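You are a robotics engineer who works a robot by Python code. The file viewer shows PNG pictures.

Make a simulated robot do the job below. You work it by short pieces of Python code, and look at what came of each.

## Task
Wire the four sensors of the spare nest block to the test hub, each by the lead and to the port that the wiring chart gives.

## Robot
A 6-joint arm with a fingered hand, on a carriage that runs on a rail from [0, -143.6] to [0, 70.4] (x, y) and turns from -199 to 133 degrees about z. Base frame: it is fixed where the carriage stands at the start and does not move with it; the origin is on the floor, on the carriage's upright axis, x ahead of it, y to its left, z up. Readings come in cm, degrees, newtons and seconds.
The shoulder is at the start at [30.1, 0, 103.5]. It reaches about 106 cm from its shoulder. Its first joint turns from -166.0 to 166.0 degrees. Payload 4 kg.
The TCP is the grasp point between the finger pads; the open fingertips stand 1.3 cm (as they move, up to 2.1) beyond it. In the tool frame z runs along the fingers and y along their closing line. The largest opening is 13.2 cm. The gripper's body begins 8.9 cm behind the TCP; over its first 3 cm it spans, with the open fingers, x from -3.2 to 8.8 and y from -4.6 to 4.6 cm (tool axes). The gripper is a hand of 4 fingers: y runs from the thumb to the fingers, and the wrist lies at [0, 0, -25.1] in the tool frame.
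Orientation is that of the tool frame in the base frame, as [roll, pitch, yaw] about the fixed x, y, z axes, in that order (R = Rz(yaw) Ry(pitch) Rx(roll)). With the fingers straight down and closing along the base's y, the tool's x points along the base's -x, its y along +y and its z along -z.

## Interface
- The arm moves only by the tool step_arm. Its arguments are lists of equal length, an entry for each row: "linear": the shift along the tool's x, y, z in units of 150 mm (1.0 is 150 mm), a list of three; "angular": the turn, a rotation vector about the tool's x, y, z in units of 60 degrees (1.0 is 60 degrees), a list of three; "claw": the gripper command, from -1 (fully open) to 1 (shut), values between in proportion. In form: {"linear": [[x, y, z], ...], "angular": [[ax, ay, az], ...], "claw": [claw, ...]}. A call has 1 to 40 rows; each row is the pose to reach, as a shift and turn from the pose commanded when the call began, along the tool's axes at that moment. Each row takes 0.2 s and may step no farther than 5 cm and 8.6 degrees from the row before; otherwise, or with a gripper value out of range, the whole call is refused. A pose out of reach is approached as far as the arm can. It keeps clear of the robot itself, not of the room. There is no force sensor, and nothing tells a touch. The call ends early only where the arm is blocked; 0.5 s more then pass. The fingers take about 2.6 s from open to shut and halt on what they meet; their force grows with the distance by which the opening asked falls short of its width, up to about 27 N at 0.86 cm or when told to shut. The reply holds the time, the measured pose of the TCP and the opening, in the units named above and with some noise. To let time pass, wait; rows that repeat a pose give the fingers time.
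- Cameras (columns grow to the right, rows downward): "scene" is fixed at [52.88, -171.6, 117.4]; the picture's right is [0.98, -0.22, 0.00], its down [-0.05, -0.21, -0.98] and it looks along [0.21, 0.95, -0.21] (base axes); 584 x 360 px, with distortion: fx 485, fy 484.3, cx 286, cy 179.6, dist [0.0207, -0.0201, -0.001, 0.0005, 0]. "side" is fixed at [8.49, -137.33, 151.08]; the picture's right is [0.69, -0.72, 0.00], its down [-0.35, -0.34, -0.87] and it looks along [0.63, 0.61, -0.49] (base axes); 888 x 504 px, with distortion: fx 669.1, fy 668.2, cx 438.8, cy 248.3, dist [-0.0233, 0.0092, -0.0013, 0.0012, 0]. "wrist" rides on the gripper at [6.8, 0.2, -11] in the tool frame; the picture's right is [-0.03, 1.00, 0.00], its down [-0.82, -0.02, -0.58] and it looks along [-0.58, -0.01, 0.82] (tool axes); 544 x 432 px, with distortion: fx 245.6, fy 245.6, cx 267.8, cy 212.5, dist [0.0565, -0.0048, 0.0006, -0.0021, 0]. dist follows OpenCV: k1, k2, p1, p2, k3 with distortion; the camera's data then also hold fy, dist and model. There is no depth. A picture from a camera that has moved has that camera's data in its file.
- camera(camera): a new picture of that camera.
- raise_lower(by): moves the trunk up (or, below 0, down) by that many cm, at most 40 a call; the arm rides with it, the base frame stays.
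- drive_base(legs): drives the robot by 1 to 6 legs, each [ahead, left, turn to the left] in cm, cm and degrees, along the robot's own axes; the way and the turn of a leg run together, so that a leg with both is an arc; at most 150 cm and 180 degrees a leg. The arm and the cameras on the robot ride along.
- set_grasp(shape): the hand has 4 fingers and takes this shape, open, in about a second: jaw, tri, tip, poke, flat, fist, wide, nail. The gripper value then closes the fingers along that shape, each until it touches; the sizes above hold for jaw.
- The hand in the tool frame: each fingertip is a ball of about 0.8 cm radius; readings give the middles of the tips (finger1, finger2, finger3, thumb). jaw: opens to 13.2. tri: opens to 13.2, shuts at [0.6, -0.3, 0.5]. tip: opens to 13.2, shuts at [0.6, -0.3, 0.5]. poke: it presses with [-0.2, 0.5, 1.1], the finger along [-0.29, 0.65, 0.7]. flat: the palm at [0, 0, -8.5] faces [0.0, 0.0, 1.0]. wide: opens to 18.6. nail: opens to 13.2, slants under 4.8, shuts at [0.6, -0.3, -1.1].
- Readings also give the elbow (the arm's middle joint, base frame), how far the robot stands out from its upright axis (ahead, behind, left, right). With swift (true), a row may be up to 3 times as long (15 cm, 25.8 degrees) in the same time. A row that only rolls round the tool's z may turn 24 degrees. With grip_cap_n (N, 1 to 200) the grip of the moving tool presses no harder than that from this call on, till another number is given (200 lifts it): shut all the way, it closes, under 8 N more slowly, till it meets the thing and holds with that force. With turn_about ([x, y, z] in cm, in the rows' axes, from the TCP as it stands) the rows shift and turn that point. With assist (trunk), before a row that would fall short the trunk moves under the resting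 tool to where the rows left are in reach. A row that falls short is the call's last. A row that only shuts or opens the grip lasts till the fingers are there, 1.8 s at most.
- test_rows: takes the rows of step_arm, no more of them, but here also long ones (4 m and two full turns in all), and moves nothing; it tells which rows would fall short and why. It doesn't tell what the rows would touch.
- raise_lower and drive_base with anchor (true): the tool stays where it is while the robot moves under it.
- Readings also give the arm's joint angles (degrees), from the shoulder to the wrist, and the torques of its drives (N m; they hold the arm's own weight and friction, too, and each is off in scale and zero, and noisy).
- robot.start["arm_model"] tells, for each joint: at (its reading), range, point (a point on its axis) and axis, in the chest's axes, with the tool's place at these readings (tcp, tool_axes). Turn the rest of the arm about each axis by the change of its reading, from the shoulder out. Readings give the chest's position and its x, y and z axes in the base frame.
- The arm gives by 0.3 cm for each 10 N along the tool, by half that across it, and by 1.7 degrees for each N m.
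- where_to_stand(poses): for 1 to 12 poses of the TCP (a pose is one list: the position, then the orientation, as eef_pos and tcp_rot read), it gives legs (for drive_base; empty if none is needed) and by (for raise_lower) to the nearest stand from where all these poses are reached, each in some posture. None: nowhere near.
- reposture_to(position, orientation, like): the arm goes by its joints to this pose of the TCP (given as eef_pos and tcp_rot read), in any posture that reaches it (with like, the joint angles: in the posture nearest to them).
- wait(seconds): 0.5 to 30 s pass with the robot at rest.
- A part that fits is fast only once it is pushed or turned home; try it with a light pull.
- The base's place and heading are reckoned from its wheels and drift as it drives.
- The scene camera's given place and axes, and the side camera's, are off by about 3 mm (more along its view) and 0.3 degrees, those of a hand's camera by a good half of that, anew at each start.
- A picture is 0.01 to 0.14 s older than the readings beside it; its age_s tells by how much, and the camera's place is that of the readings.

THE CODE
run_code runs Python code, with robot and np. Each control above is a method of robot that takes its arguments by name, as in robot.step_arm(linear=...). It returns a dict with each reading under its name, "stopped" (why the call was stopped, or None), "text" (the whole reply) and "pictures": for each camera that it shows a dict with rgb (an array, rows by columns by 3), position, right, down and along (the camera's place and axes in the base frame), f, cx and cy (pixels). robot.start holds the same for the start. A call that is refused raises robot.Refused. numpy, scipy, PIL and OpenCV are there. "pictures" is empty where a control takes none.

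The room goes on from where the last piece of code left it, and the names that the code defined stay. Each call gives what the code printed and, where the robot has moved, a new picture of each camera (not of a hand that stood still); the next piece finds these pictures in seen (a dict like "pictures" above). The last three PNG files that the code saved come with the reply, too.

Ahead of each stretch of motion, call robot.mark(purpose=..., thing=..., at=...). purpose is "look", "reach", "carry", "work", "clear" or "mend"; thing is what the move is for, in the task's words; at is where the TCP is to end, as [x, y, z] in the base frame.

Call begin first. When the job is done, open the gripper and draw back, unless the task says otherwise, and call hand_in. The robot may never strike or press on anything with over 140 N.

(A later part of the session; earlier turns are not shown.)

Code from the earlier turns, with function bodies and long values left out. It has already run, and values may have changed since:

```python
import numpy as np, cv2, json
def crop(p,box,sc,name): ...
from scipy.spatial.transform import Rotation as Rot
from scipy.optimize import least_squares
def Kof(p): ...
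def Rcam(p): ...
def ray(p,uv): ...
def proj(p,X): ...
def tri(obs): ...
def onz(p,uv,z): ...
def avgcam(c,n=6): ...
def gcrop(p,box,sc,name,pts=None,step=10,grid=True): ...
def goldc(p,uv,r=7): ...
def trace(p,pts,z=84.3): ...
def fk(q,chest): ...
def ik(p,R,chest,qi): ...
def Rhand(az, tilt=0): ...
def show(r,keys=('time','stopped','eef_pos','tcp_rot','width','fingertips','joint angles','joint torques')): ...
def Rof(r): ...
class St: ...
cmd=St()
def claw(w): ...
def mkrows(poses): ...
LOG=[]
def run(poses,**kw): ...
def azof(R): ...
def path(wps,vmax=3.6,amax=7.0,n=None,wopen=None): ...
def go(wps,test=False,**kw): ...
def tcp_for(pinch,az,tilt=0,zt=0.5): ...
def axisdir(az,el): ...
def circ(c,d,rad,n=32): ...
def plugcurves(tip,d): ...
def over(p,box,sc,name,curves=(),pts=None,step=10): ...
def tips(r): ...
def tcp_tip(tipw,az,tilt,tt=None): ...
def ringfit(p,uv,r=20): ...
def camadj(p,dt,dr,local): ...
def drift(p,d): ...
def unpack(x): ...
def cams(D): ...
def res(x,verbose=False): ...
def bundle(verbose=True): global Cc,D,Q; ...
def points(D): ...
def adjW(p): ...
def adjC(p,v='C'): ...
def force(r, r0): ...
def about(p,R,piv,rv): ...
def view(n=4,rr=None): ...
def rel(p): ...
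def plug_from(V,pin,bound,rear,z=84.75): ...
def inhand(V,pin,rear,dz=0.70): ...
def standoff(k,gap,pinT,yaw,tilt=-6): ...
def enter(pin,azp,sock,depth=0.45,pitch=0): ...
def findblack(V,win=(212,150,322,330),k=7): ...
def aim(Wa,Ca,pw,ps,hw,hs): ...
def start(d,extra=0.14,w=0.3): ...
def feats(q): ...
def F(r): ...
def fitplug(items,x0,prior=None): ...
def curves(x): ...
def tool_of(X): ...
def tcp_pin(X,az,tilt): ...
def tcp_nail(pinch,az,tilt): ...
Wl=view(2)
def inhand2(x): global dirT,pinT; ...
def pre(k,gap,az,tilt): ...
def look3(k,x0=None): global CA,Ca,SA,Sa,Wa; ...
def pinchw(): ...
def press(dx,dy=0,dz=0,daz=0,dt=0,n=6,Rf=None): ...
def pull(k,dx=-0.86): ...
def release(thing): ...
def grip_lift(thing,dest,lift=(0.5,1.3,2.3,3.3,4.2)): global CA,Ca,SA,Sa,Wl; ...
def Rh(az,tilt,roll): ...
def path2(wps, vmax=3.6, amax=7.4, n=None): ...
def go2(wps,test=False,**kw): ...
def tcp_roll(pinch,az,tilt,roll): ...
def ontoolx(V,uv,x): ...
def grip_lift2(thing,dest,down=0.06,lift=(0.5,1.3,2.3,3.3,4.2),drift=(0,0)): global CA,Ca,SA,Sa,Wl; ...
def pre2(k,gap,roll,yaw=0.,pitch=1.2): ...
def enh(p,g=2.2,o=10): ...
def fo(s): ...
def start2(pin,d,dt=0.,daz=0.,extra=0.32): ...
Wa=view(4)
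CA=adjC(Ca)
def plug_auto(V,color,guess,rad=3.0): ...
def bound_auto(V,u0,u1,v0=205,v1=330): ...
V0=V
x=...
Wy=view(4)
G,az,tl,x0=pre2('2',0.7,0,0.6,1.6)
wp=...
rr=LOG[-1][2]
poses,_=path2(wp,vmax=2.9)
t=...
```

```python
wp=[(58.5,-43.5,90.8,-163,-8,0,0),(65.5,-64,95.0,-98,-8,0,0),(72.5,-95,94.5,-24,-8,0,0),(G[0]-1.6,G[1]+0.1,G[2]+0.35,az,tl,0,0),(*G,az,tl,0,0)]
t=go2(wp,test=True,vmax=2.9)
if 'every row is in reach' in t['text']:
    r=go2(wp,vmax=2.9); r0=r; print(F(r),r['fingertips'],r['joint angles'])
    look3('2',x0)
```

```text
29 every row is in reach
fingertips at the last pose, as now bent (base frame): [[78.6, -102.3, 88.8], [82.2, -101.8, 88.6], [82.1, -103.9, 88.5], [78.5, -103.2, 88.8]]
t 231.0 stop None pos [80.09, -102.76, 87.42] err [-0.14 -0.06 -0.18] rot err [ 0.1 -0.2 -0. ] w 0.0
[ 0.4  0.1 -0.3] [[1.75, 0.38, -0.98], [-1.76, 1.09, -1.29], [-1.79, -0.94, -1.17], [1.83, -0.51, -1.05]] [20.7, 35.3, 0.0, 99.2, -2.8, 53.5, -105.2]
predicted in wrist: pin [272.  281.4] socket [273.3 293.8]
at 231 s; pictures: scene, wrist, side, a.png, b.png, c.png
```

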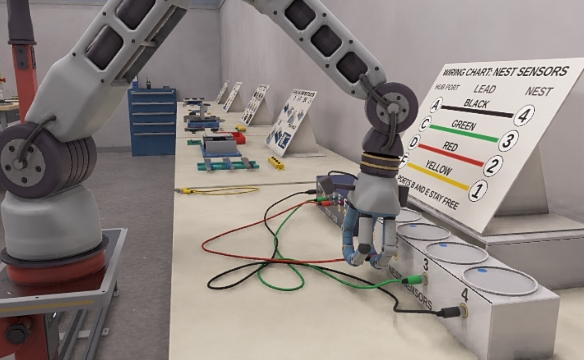

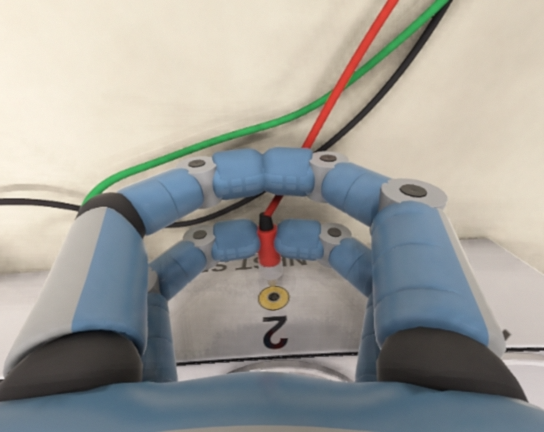

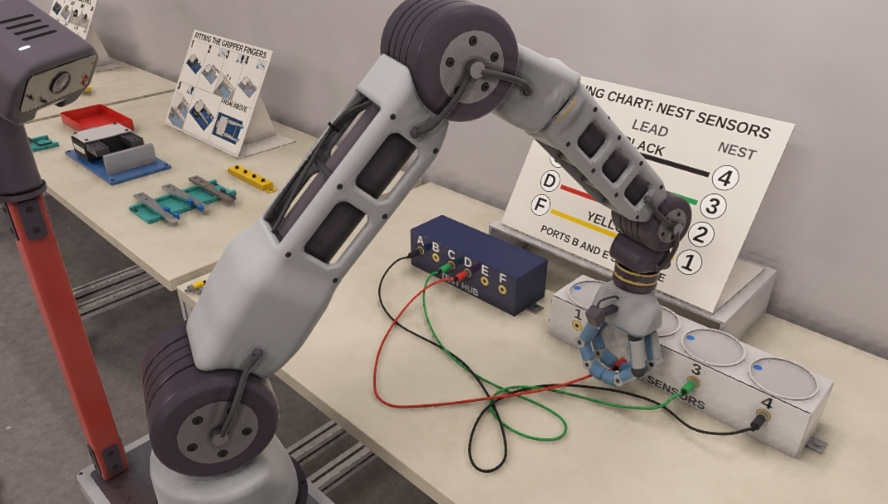

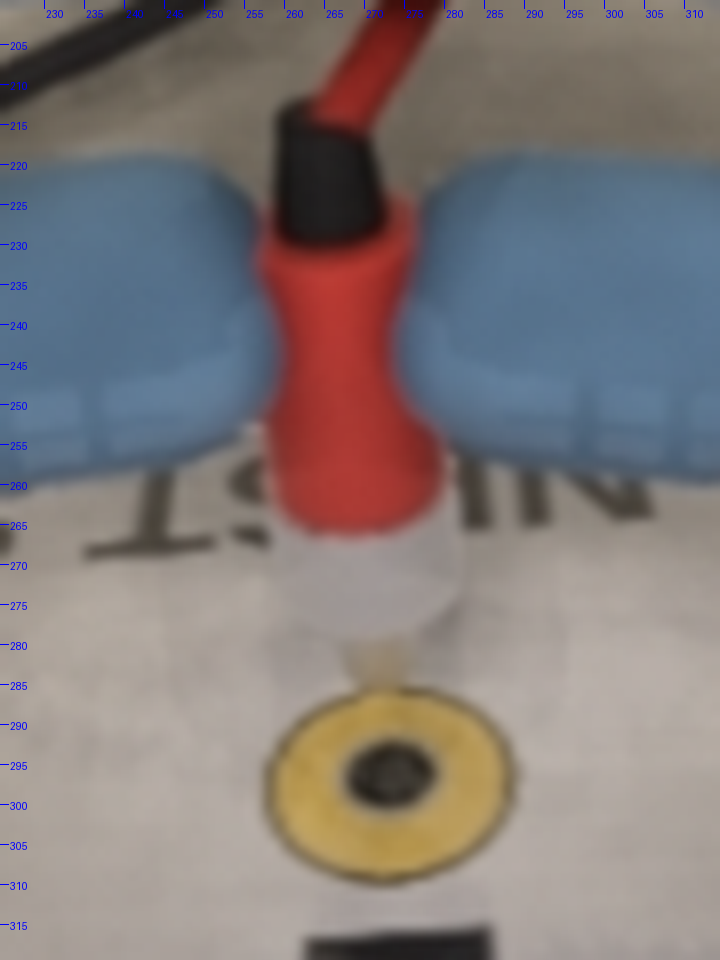

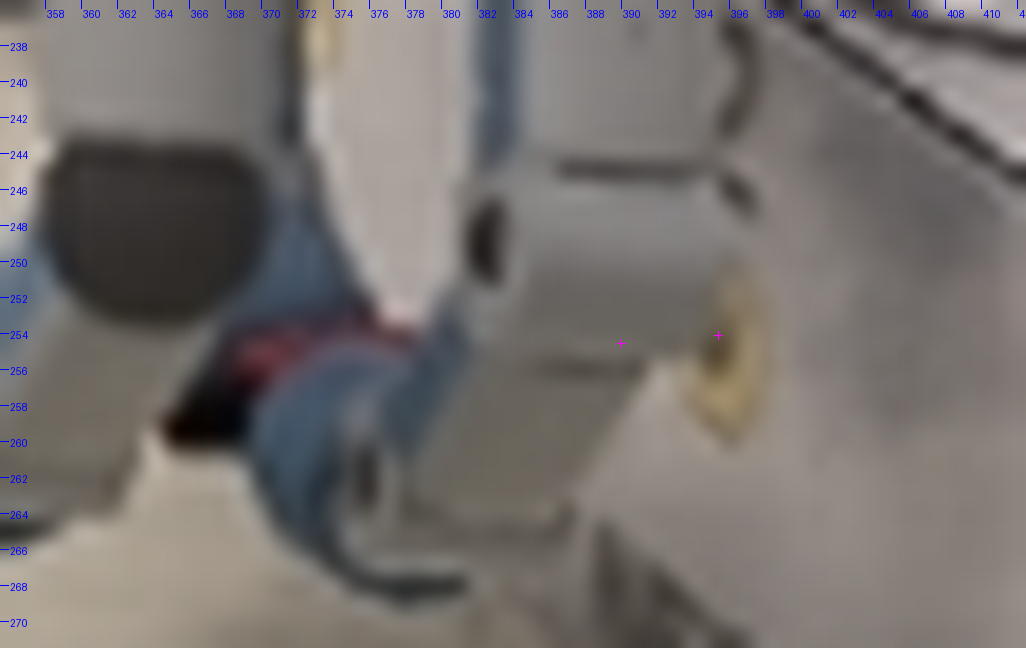

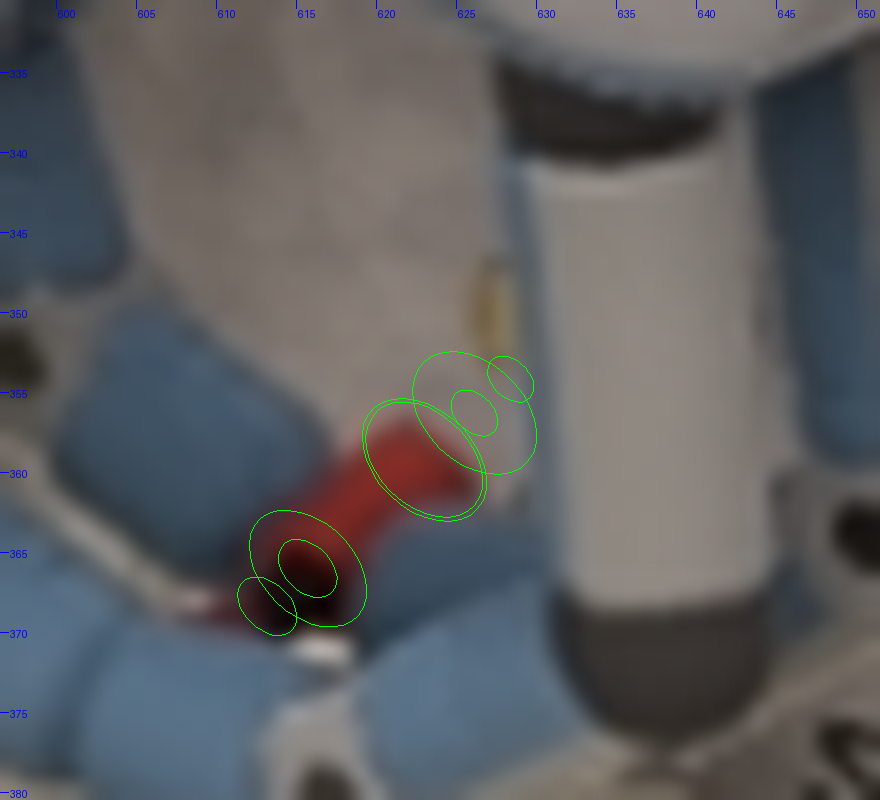

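```python
Ca=avgcam('scene',16); CA=adjC(Ca); Sa=avgcam('side',10); SA=adjC(Sa,'S')
W2=dict(Wa)
def fo(s):
    W2['position']=Wa['position']+s; return np.r_[(proj(W2,Q['2'])-(273.3,296.3))/0.3,(s-np.array([-0.04,-.04,-.15]))/np.array([.06,.07,.08])]
s=least_squares(fo,[0,0,0.]).x; print(s); W2['position']=Wa['position']+s
x=fitplug([(W2,'pin',(272,282),.7),(W2,'tailc',(264.2,214),.7),(W2,'bound',(268.5,266.5),.5),(W2,'rear',(265.5,232.5),.7),(CA,'tail',(365.5,260.5),.6),(SA,'tailc',(613.4,369.2),.7),(SA,'bound',(622,356.8),.5),(SA,'bound',(626,360.3),.5)],x0)
print(Q['2']-x[:3])
over(enh(CA,1.6),(358,244,402,272),24,'a.png',curves(x),pts=Q['2'][None],step=2)
over(enh(SA,1.8),(604,344,636,376),28,'b.png',curves(x),step=2)
over(enh(W2,1.3),(240,200,300,315),8,'c.png',curves(x),step=5)
```

```text
[-0.0378551   0.00284539 -0.14957476]
pin [  85.02 -102.77   88.58] az 0.5 pitch 1.6 res [ 0.2 -0.2 -0.   0.1  0.2  0.3  0.1 -0.4  0.2  0.4  0.8]
[ 0.88338634 -0.00536893  0.2163571 ]
at 231 s; pictures: a.png, b.png, c.png
```

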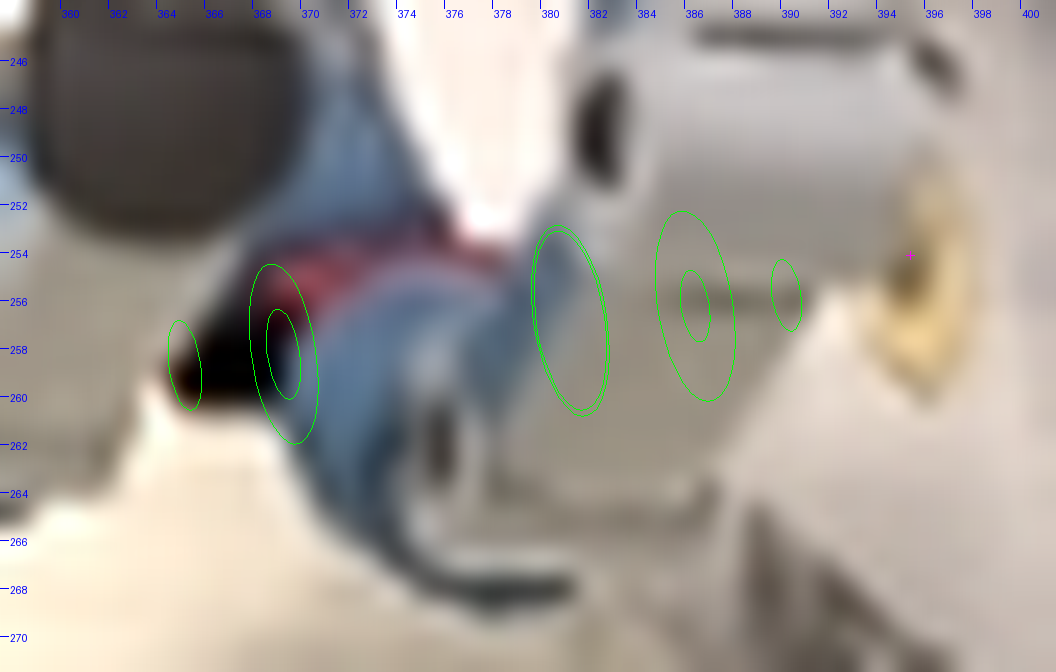

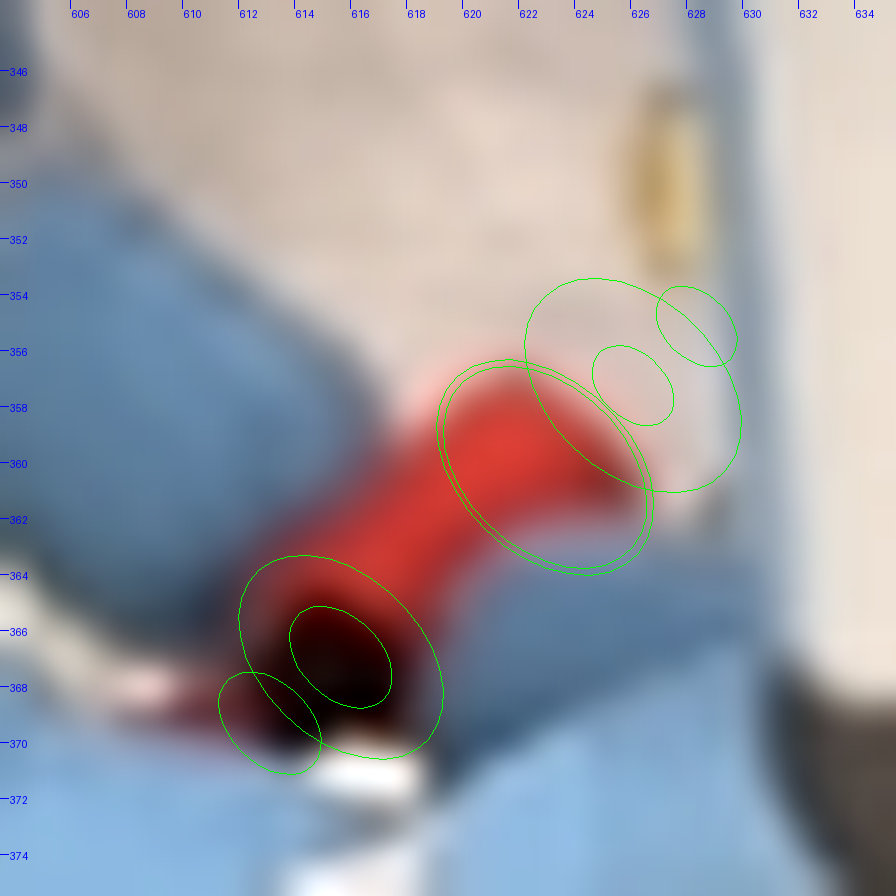

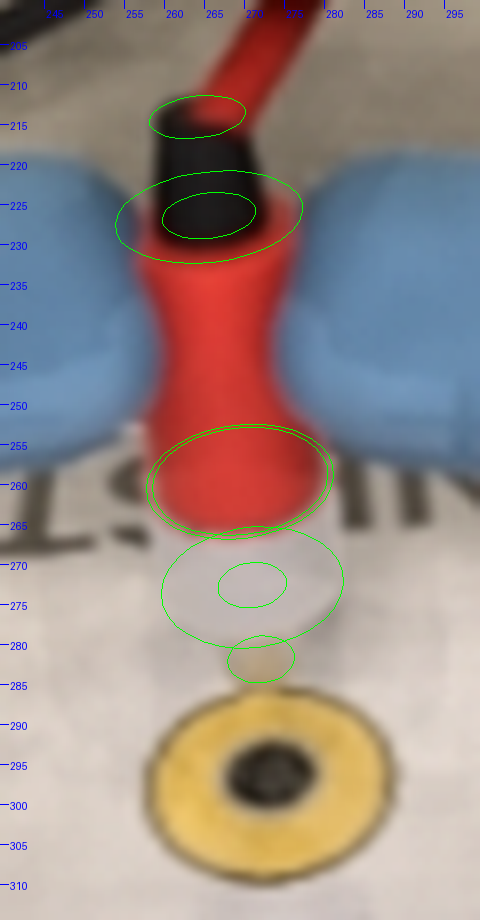

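```python
robot.mark(purpose='work',thing='red lead plug into nest socket 2',at=[float(v) for v in (cmd.p+[2.3,0,0.2]).round(1)])
r=start2(x[:3],np.array([0.93,0.0,0.14]))
look3('2')
```

```text
t 232.0 stop None pos [81.21, -102.61, 87.55] err [-0.27  0.09 -0.19] rot err [ 0.1  0.  -0. ] w 0.0
F [3.9 0.1 0.3] [ 4.4  0.2 -0.5] [[1.75, 0.38, -0.98], [-1.76, 1.09, -1.29], [-1.79, -0.94, -1.17], [1.83, -0.51, -1.05]]
at 232 s; pictures: scene, wrist, side, a.png, b.png, c.png
```

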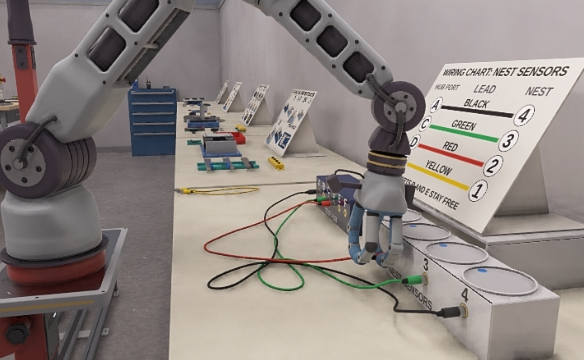

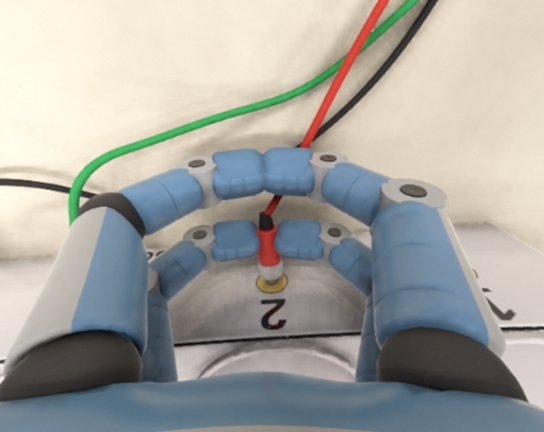

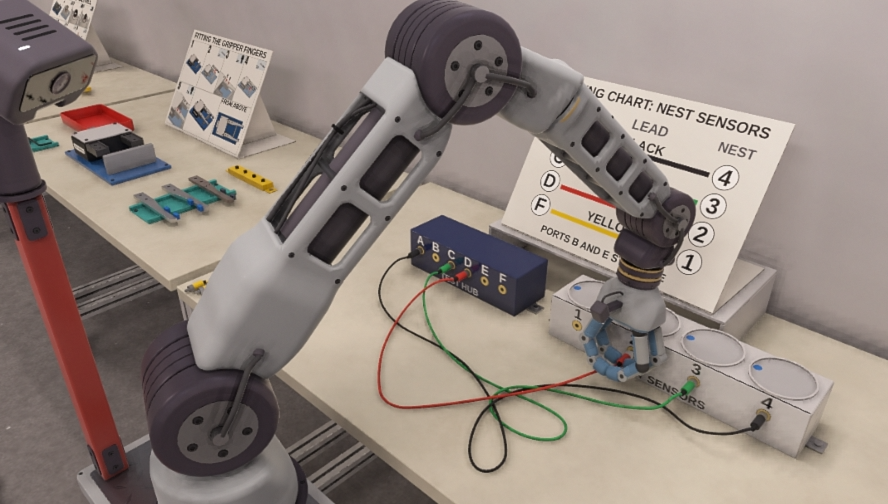

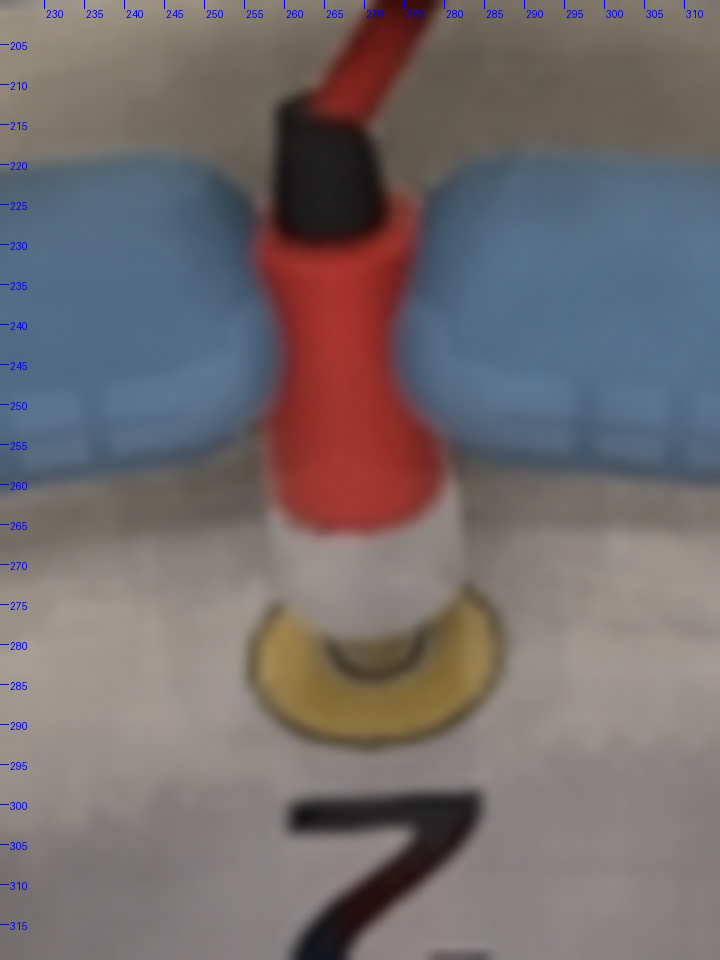

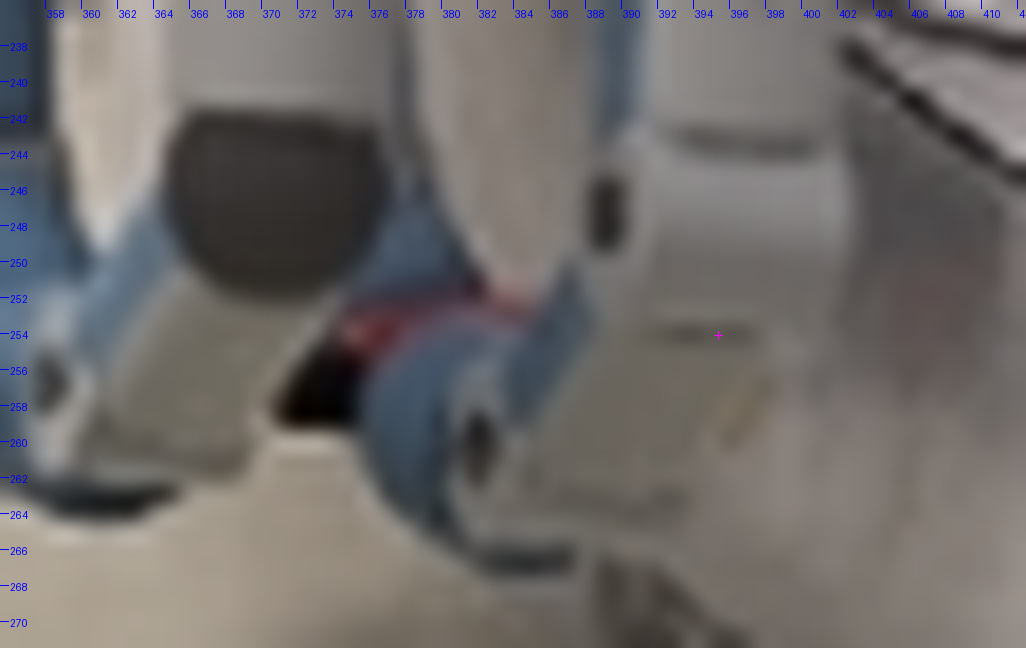

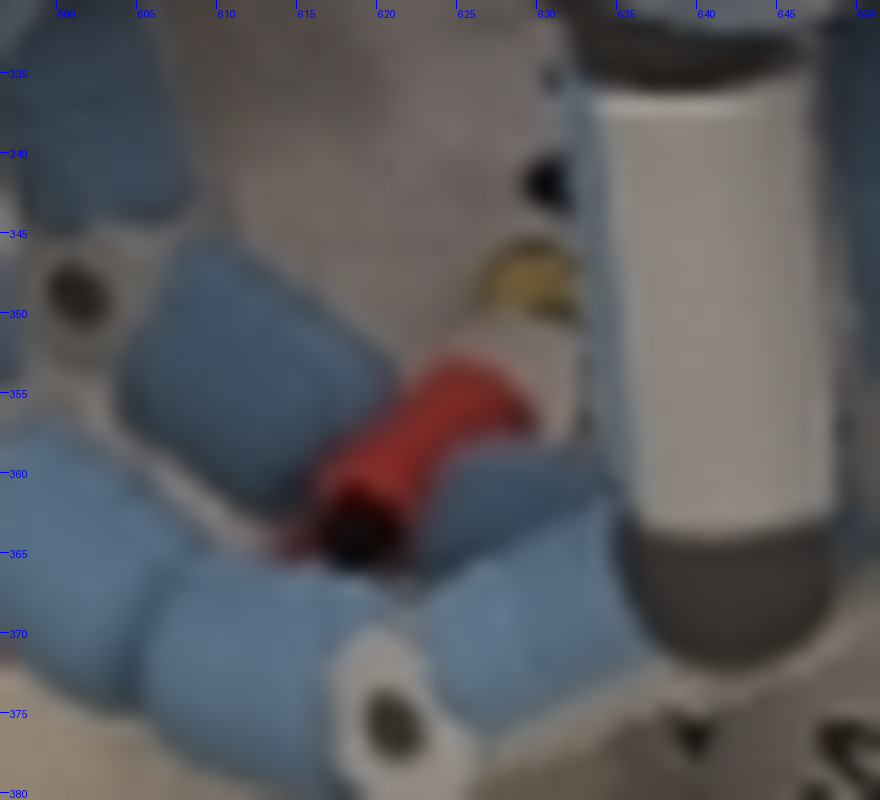

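```python
r=press(1.15,0.02,0.12,1.0,0.5)
look3('2')
```

```text
t 233.5 stop None pos [81.91, -102.69, 87.71] err [-0.73  0.02 -0.13] rot err [ 0.2  0.3 -0.2] w 0.0
F [15.1  0.7 -2.6] [[1.75, 0.38, -0.98], [-1.76, 1.09, -1.29], [-1.79, -0.94, -1.17], [1.83, -0.51, -1.05]]
at 233 s; pictures: scene, wrist, side, a.png, b.png, c.png
```

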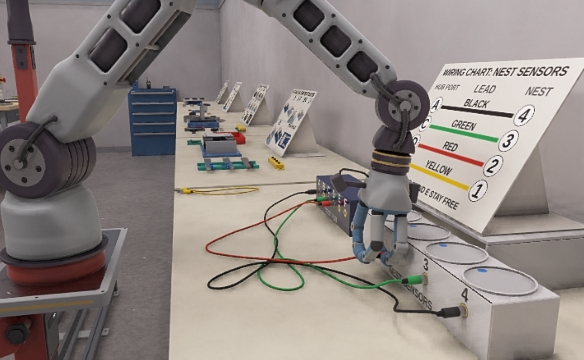

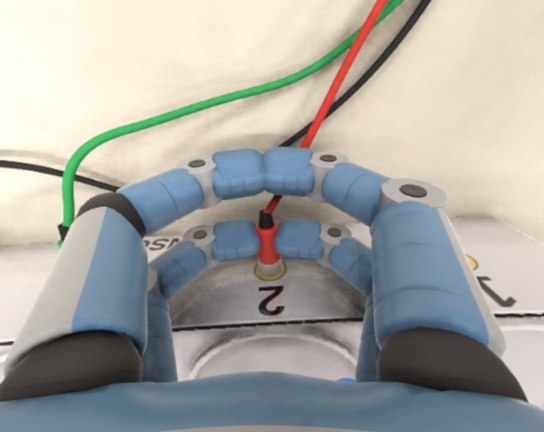

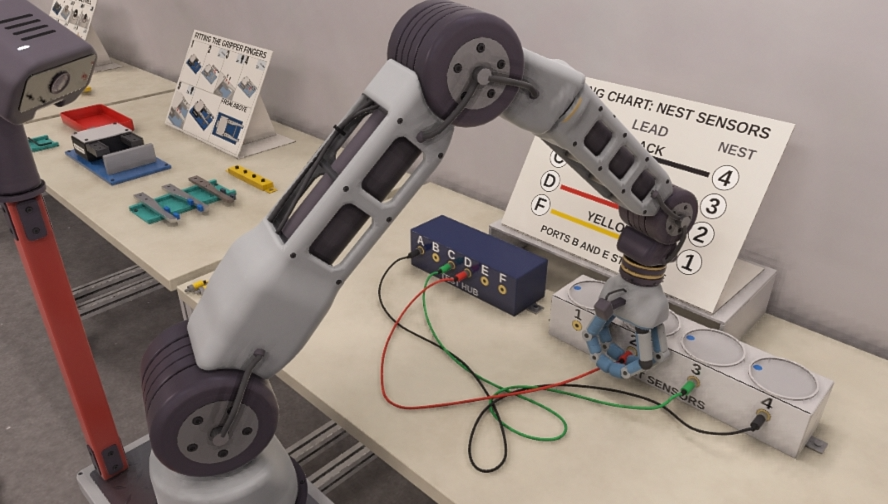

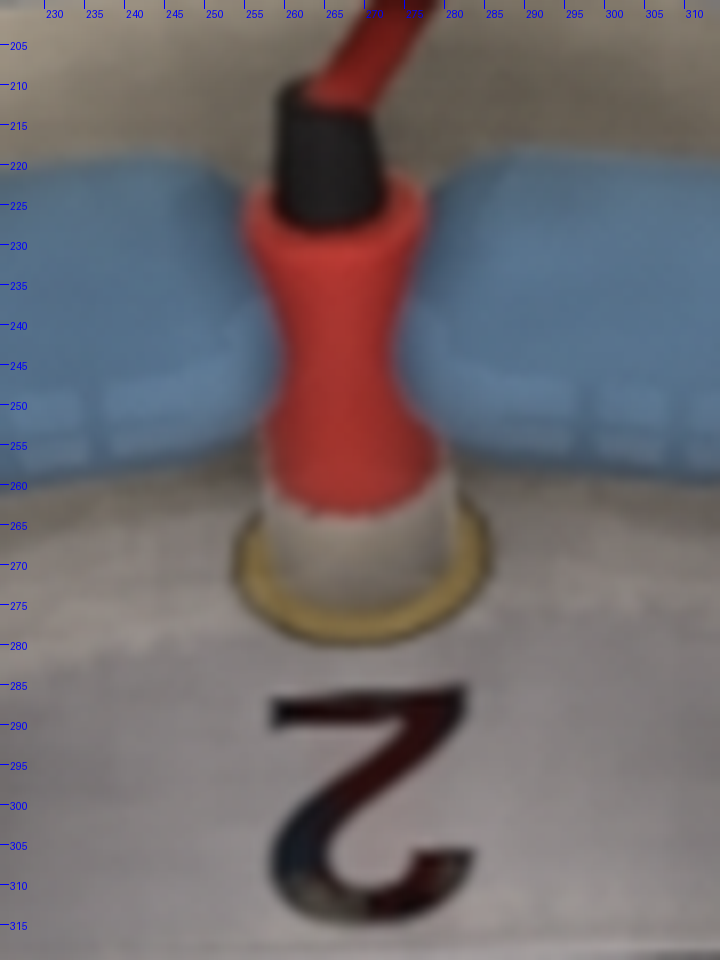

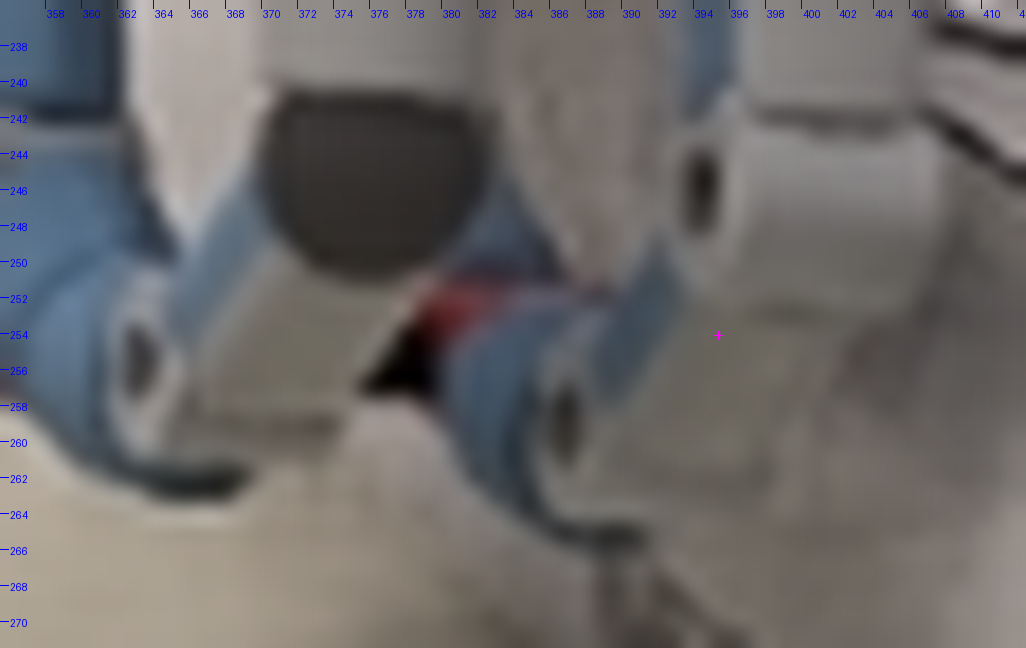

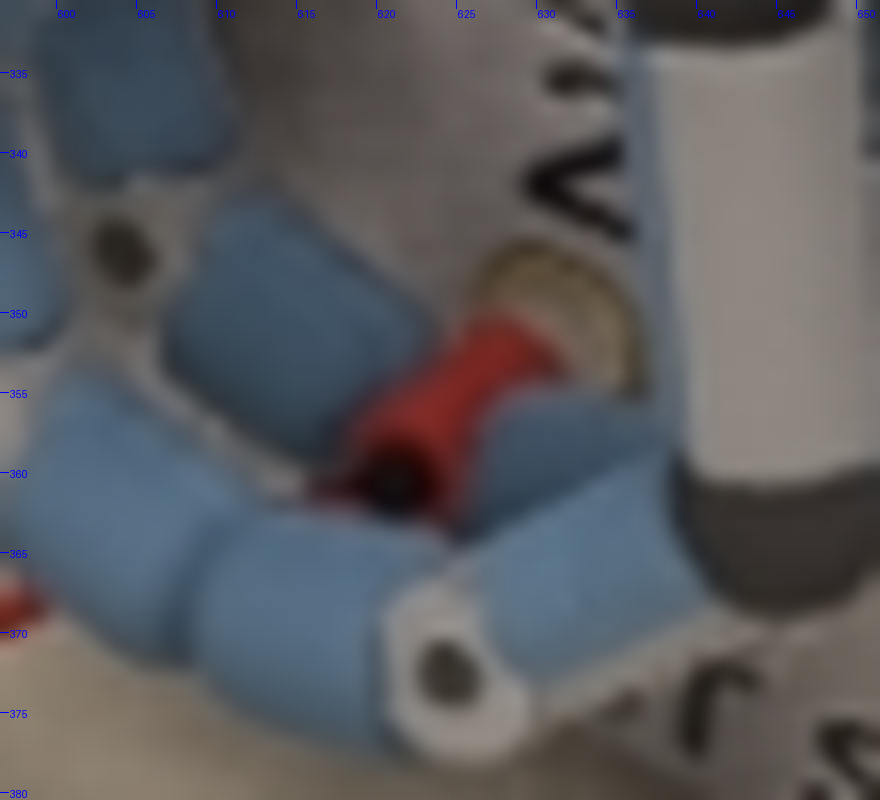

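```python
f=pull('red lead plug in nest socket 2',dx=-0.98)
Wa=view(4); gcrop(Wa,(225,200,315,320),7,'a.png',step=5)
Ca=avgcam('scene',12); CA=adjC(Ca); gcrop(Ca,(165,175,275,205),14,'b.png',step=5)
gcrop(Wy,(0,0,330,260),4,'c.png',step=20)
```

```text
t 234.5 stop None pos [82.01, -102.81, 87.81] err [ 0.35 -0.1  -0.03] rot err [ 0.1  0.  -0.1] w 0.0
pull F [-5.1 -0.4  0.5]
at 235 s; pictures: scene, wrist, side, a.png, b.png, c.png
```

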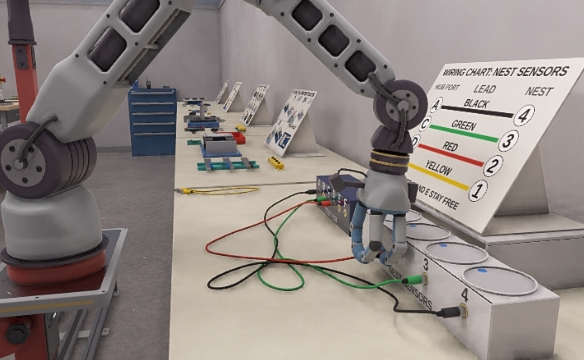

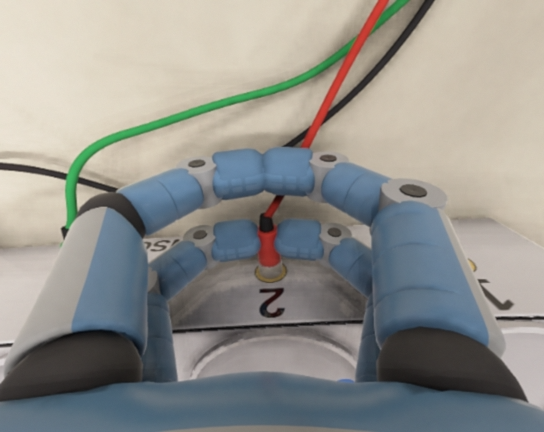

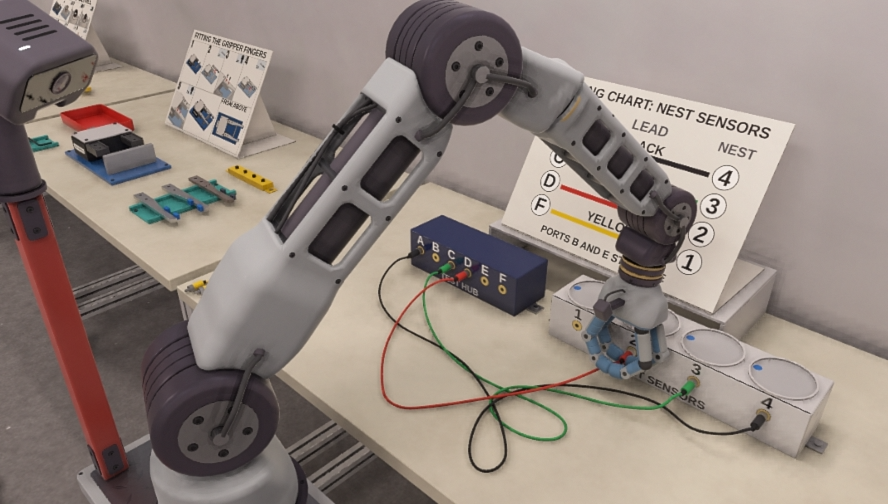

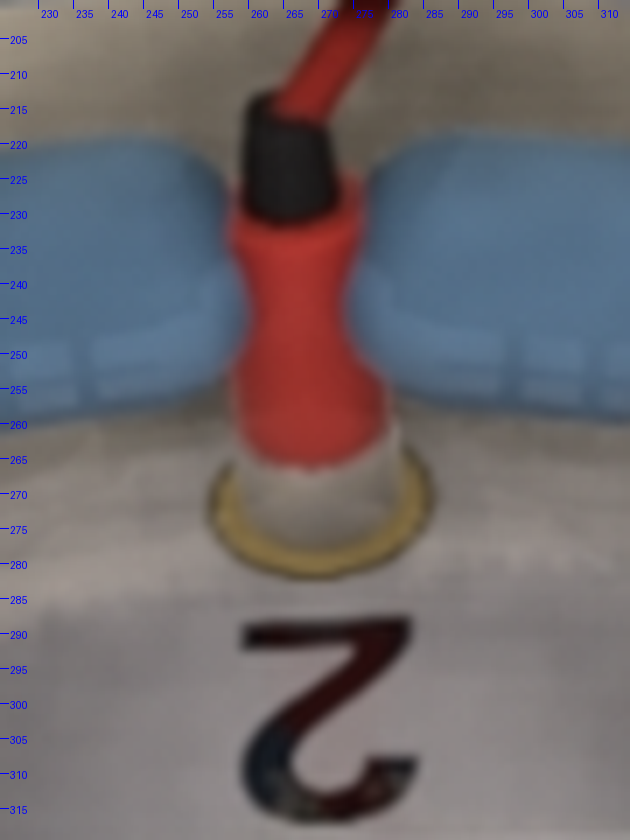

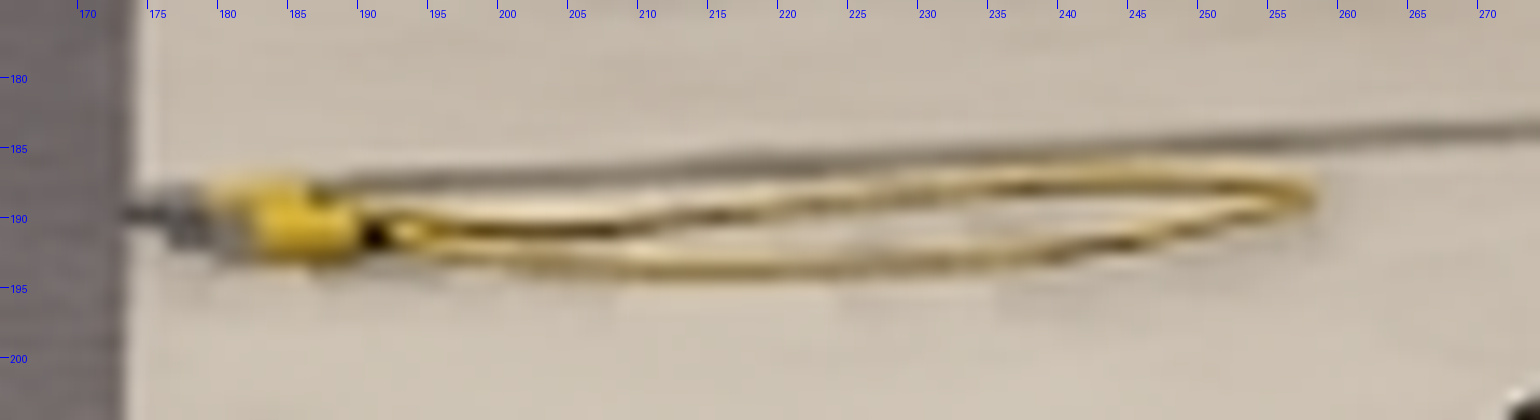

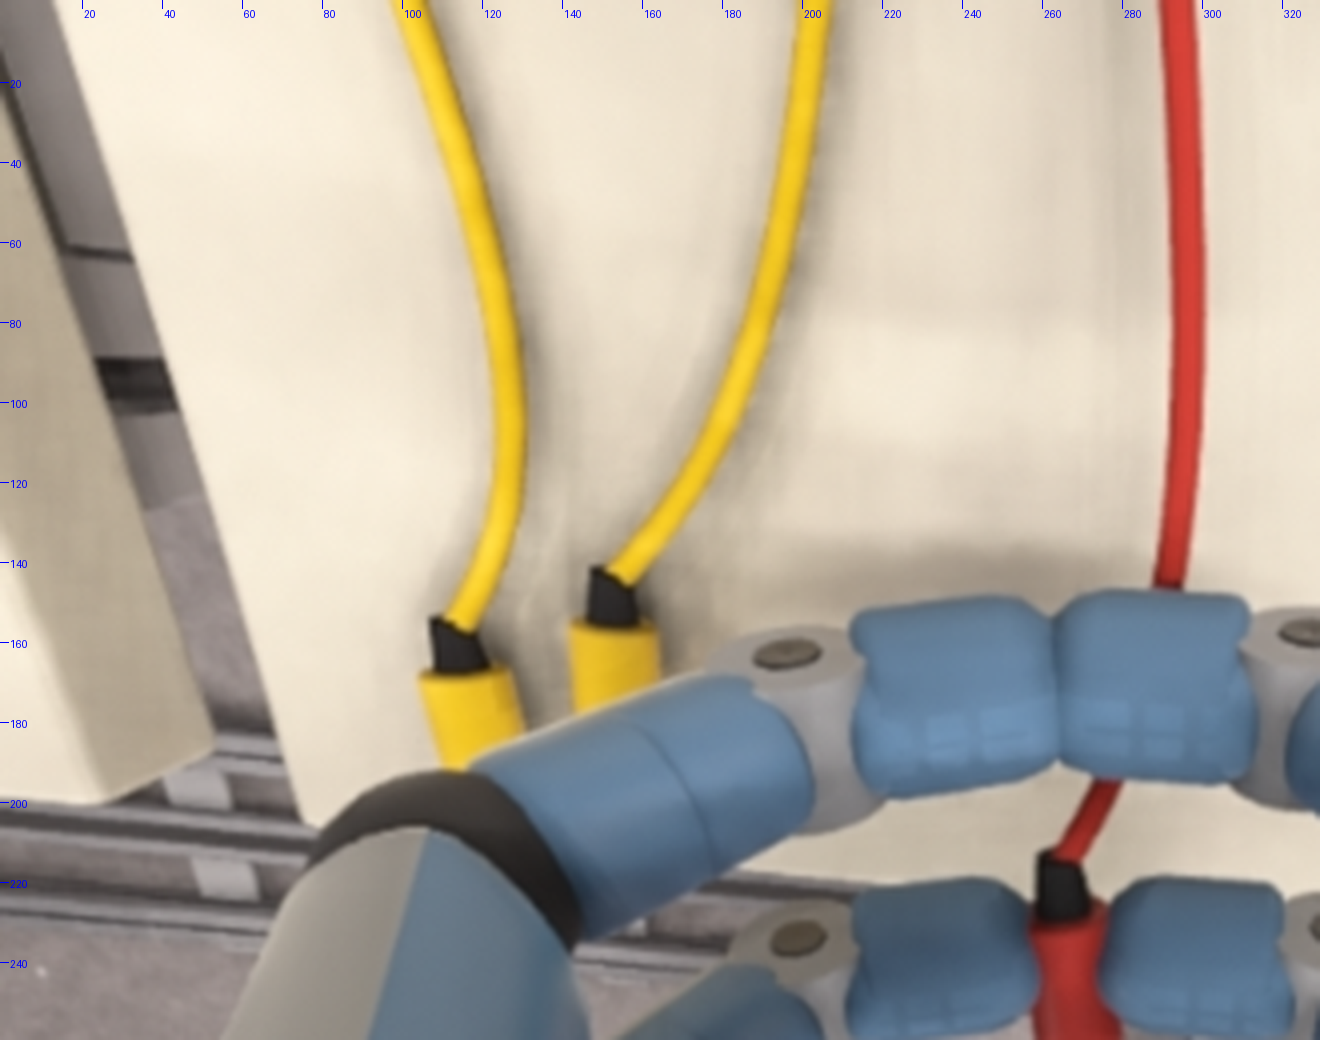

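```python
ch=np.array(LOG[-1][2]['chest position']); print(ch)
for az_,ro,tl_ in [(-183,-9,-8),(-188,-9,-8),(-192,-9,-8),(-195,-9,-8),(-192,-10,-6)]:
    T=tcp_roll((54.15,-34.6,84.95),az_,tl_,ro); T[2]=84.15
    out=[]
    for dz in (0,3,6):
        q,e=ik(T+[0,0,dz],Rh(az_,tl_,ro),ch,[-62,28,0,118,-5,25,160]); out.append(q.round(0))
    print(az_,ro,tl_,*out)
def plan_y2(az_,ro):
    T=tcp_roll((54.15,-34.6,84.95),az_,-8,ro); T[2]=84.15; H=(T[0],T[1],87.0)
    return T,[(cmd.p[0]-0.3,cmd.p[1],90.7,cmd.az,cmd.tilt,0,2.0),(77,-96,94.8,-22,-8,0,2.0),(66,-63,96,-110,-8,-4,2.0),(H[0]+2.0,H[1]-3.0,91.2,az_+9,-8,ro,2.0),(*H,az_,-8,ro,2.0)]
for az_ in (-188,-192):
    T,wp=plan_y2(az_,-9); t=go2(wp+[(*T,az_,-8,-9,2.0)],test=True)
```

```text
[ 30.3  -82.73 103.46]
-183 -9 -8 [-63.  31.   0. 115. -10.  23. 166.] [-63.  28.   0. 114.  -8.  27. 164.] [-63.  25.   0. 113.  -7.  31. 163.]
-188 -9 -8 [-64.  31.   0. 115. -12.  23. 173.] [-64.  28.   0. 114. -11.  27. 172.] [-64.  25.   0. 113.  -9.  31. 170.]
-192 -9 -8 [-64.  31.   0. 115. -14.  24. 179.] [-64.  28.   0. 114. -12.  28. 177.] [-64.  25.   0. 113. -11.  32. 176.]
-195 -9 -8 [-64.  31.   0. 115. -15.  24. 183.] [-64.  28.   0. 114. -13.  28. 181.] [-64.  25.   0. 113. -12.  32. 180.]
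-192 -10 -6 [-63.  31.   0. 115.  -8.  23. 173.] [-63.  28.   0. 114.  -7.  27. 172.] [-63.  25.   0. 113.  -6.  31. 171.]
34 would fall short: row 31, 32, 33, 34 (row 31: joint 6 at its end (1 is at the shoulder); short by 0.1 cm and 17.0 degrees; another posture of the arm reaches the last pose; with assist the robot looks for a place from which the rows are in reach)
fingertips at the last pose, as now bent (base frame): [[57.6, -35.6, 85.3], [53.9, -35.8, 85.0], [54.3, -33.7, 85.3], [57.7, -34.7, 85.5]]
34 would fall short: row 31, 32, 33, 34 (row 31: joint 6 at its end (1 is at the shoulder); short by 0.1 cm and 14.0 degrees; the last pose is in reach with the trunk moved by 5.0 cm; with assist the robot looks for a place from which the rows are in reach)
fingertips at the last pose, as now bent (base frame): [[57.5, -35.9, 85.3], [53.9, -35.8, 85.0], [54.3, -33.7, 85.3], [57.7, -35.0, 85.5]]
at 235 s; pictures: scene, wrist, side
```

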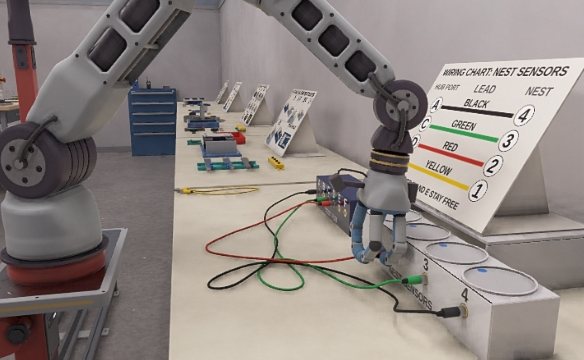

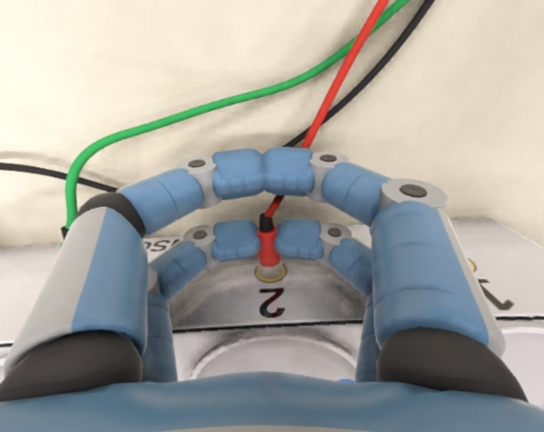

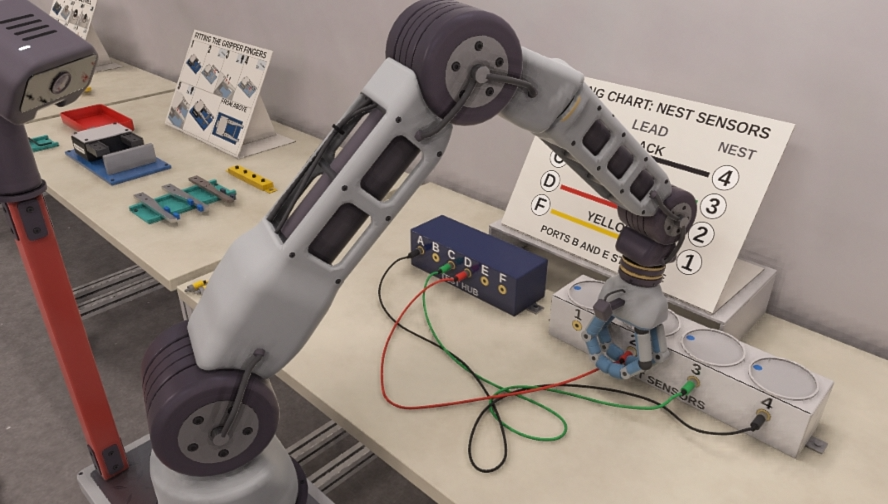

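```python
az_,tl_,ro=-188,-6,-9
T=tcp_roll((54.1,-34.65,84.95),az_,tl_,ro); T[2]=84.12; H=(T[0],T[1],87.0); print(T)
print(ik(T,Rh(az_,tl_,ro),ch,[-62,28,0,118,-5,25,160])[0].round(1))
def wps(): return [(cmd.p[0]-0.3,cmd.p[1],90.7,cmd.az,cmd.tilt,0,2.0),(77,-96,94.8,-22,-7,0,2.0),(66,-63,96,-110,-6,-4,1.9),(H[0]+2.0,H[1]-3.0,91.2,az_+9,tl_,ro,1.7),(*H,az_,tl_,ro,1.7)]
t=go2(wps()+[(*T,az_,tl_,ro,1.7),(T[0]+0.8,T[1]-0.5,88.3,az_+2,tl_,ro,0),(60,-38,90.5,-172,tl_,-5,0)],test=True)
if 'every row is in reach' in t['text']:
    r=release('red lead plug in nest socket 2')
    robot.mark(purpose='reach',thing='yellow lead plug',at=[float(v) for v in T.round(1)])
    r=go2(wps()); print(F(r),r['fingertips'],r['joint angles'])
    V=view(6); gcrop(V,(190,140,330,280),9,'a.png',step=5)
    Sa=avgcam('side',6); gcrop(Sa,(380,230,800,450),4,'b.png',grid=False)
```

```text
[ 56.08630131 -34.77481868  84.12      ]
[-63.   31.2   0.  114.5  -6.8  23.9 167.5]
38 would fall short: row 31, 32, 33, 34, 35, 36 (row 31: joint 6 at its end (1 is at the shoulder); short by 0.1 cm and 23.0 degrees; another posture of the arm reaches the last pose; with assist the robot looks for a place from which the rows are in reach)
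fingertips at the last pose, as now bent (base frame): [[61.6, -38.3, 91.7], [58.2, -39.5, 91.5], [57.9, -37.4, 91.6], [61.5, -37.4, 91.7]]
at 235 s; pictures: scene, wrist, side
```

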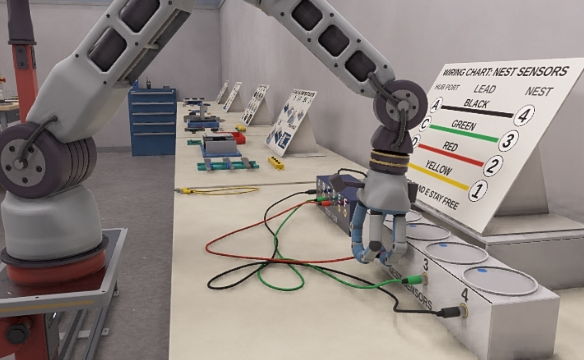

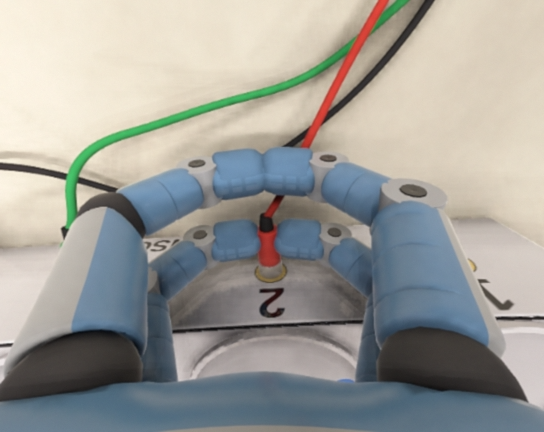

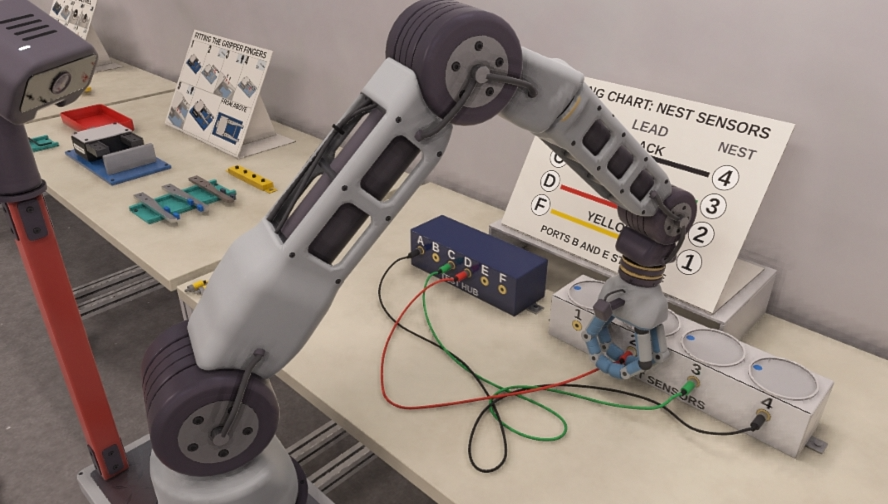

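```python
def mkrows(poses):
    lin=[];ang=[];cl=[]; prev=np.zeros(3)
    for p,R,w in poses:
        lin.append((cmd.R.T@(np.array(p)-cmd.p)/15).tolist())
        v=Rot.from_matrix(cmd.R.T@R).as_rotvec(); n=np.linalg.norm(v)
        if n>1:
            v2=v*(1-2*np.pi/n)
            if np.linalg.norm(v2-prev)<np.linalg.norm(v-prev): v=v2
        prev=v; ang.append((v/np.radians(60)).tolist()); cl.append(claw(w))
    return dict(linear=lin,angular=ang,claw=cl)
t=go2(wps()+[(*T,az_,tl_,ro,1.7),(T[0]+0.8,T[1]-0.5,88.3,az_+2,tl_,ro,0),(60,-38,90.5,-172,tl_,-5,0)],test=True)
if 'every row is in reach' in t['text']:
    r=release('red lead plug in nest socket 2')
    robot.mark(purpose='reach',thing='yellow lead plug',at=[float(v) for v in T.round(1)])
    r=go2(wps()); print(F(r),r['fingertips'],r['joint angles'])
    V=view(6); gcrop(V,(190,140,330,280),9,'a.png',step=5)
    Sa=avgcam('side',6); gcrop(Sa,(380,230,800,450),4,'b.png',grid=False)
```

```text
38 every row is in reach
fingertips at the last pose, as now bent (base frame): [[61.6, -38.3, 91.7], [58.2, -39.5, 91.5], [57.9, -37.4, 91.6], [61.5, -37.4, 91.7]]
t 235.8 stop None pos [81.65, -102.76, 87.84] err [-0.16 -0.05 -0.  ] rot err [ 0.1  0.1 -0. ] w 2.09
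t 242.8 stop None pos [56.0, -34.76, 86.98] err [-0.09  0.01 -0.02] rot err [-0.1 -0.2  0.4] w 1.71
[-0.5  0.2 -1.1] [[1.83, 1.66, -1.09], [-1.75, 1.58, -1.0], [-1.82, -1.73, -1.12], [1.79, -1.63, -1.14]] [-63.0, 28.4, 0.0, 113.7, -6.2, 27.7, 166.4]
at 243 s; pictures: scene, wrist, side, a.png, b.png
```

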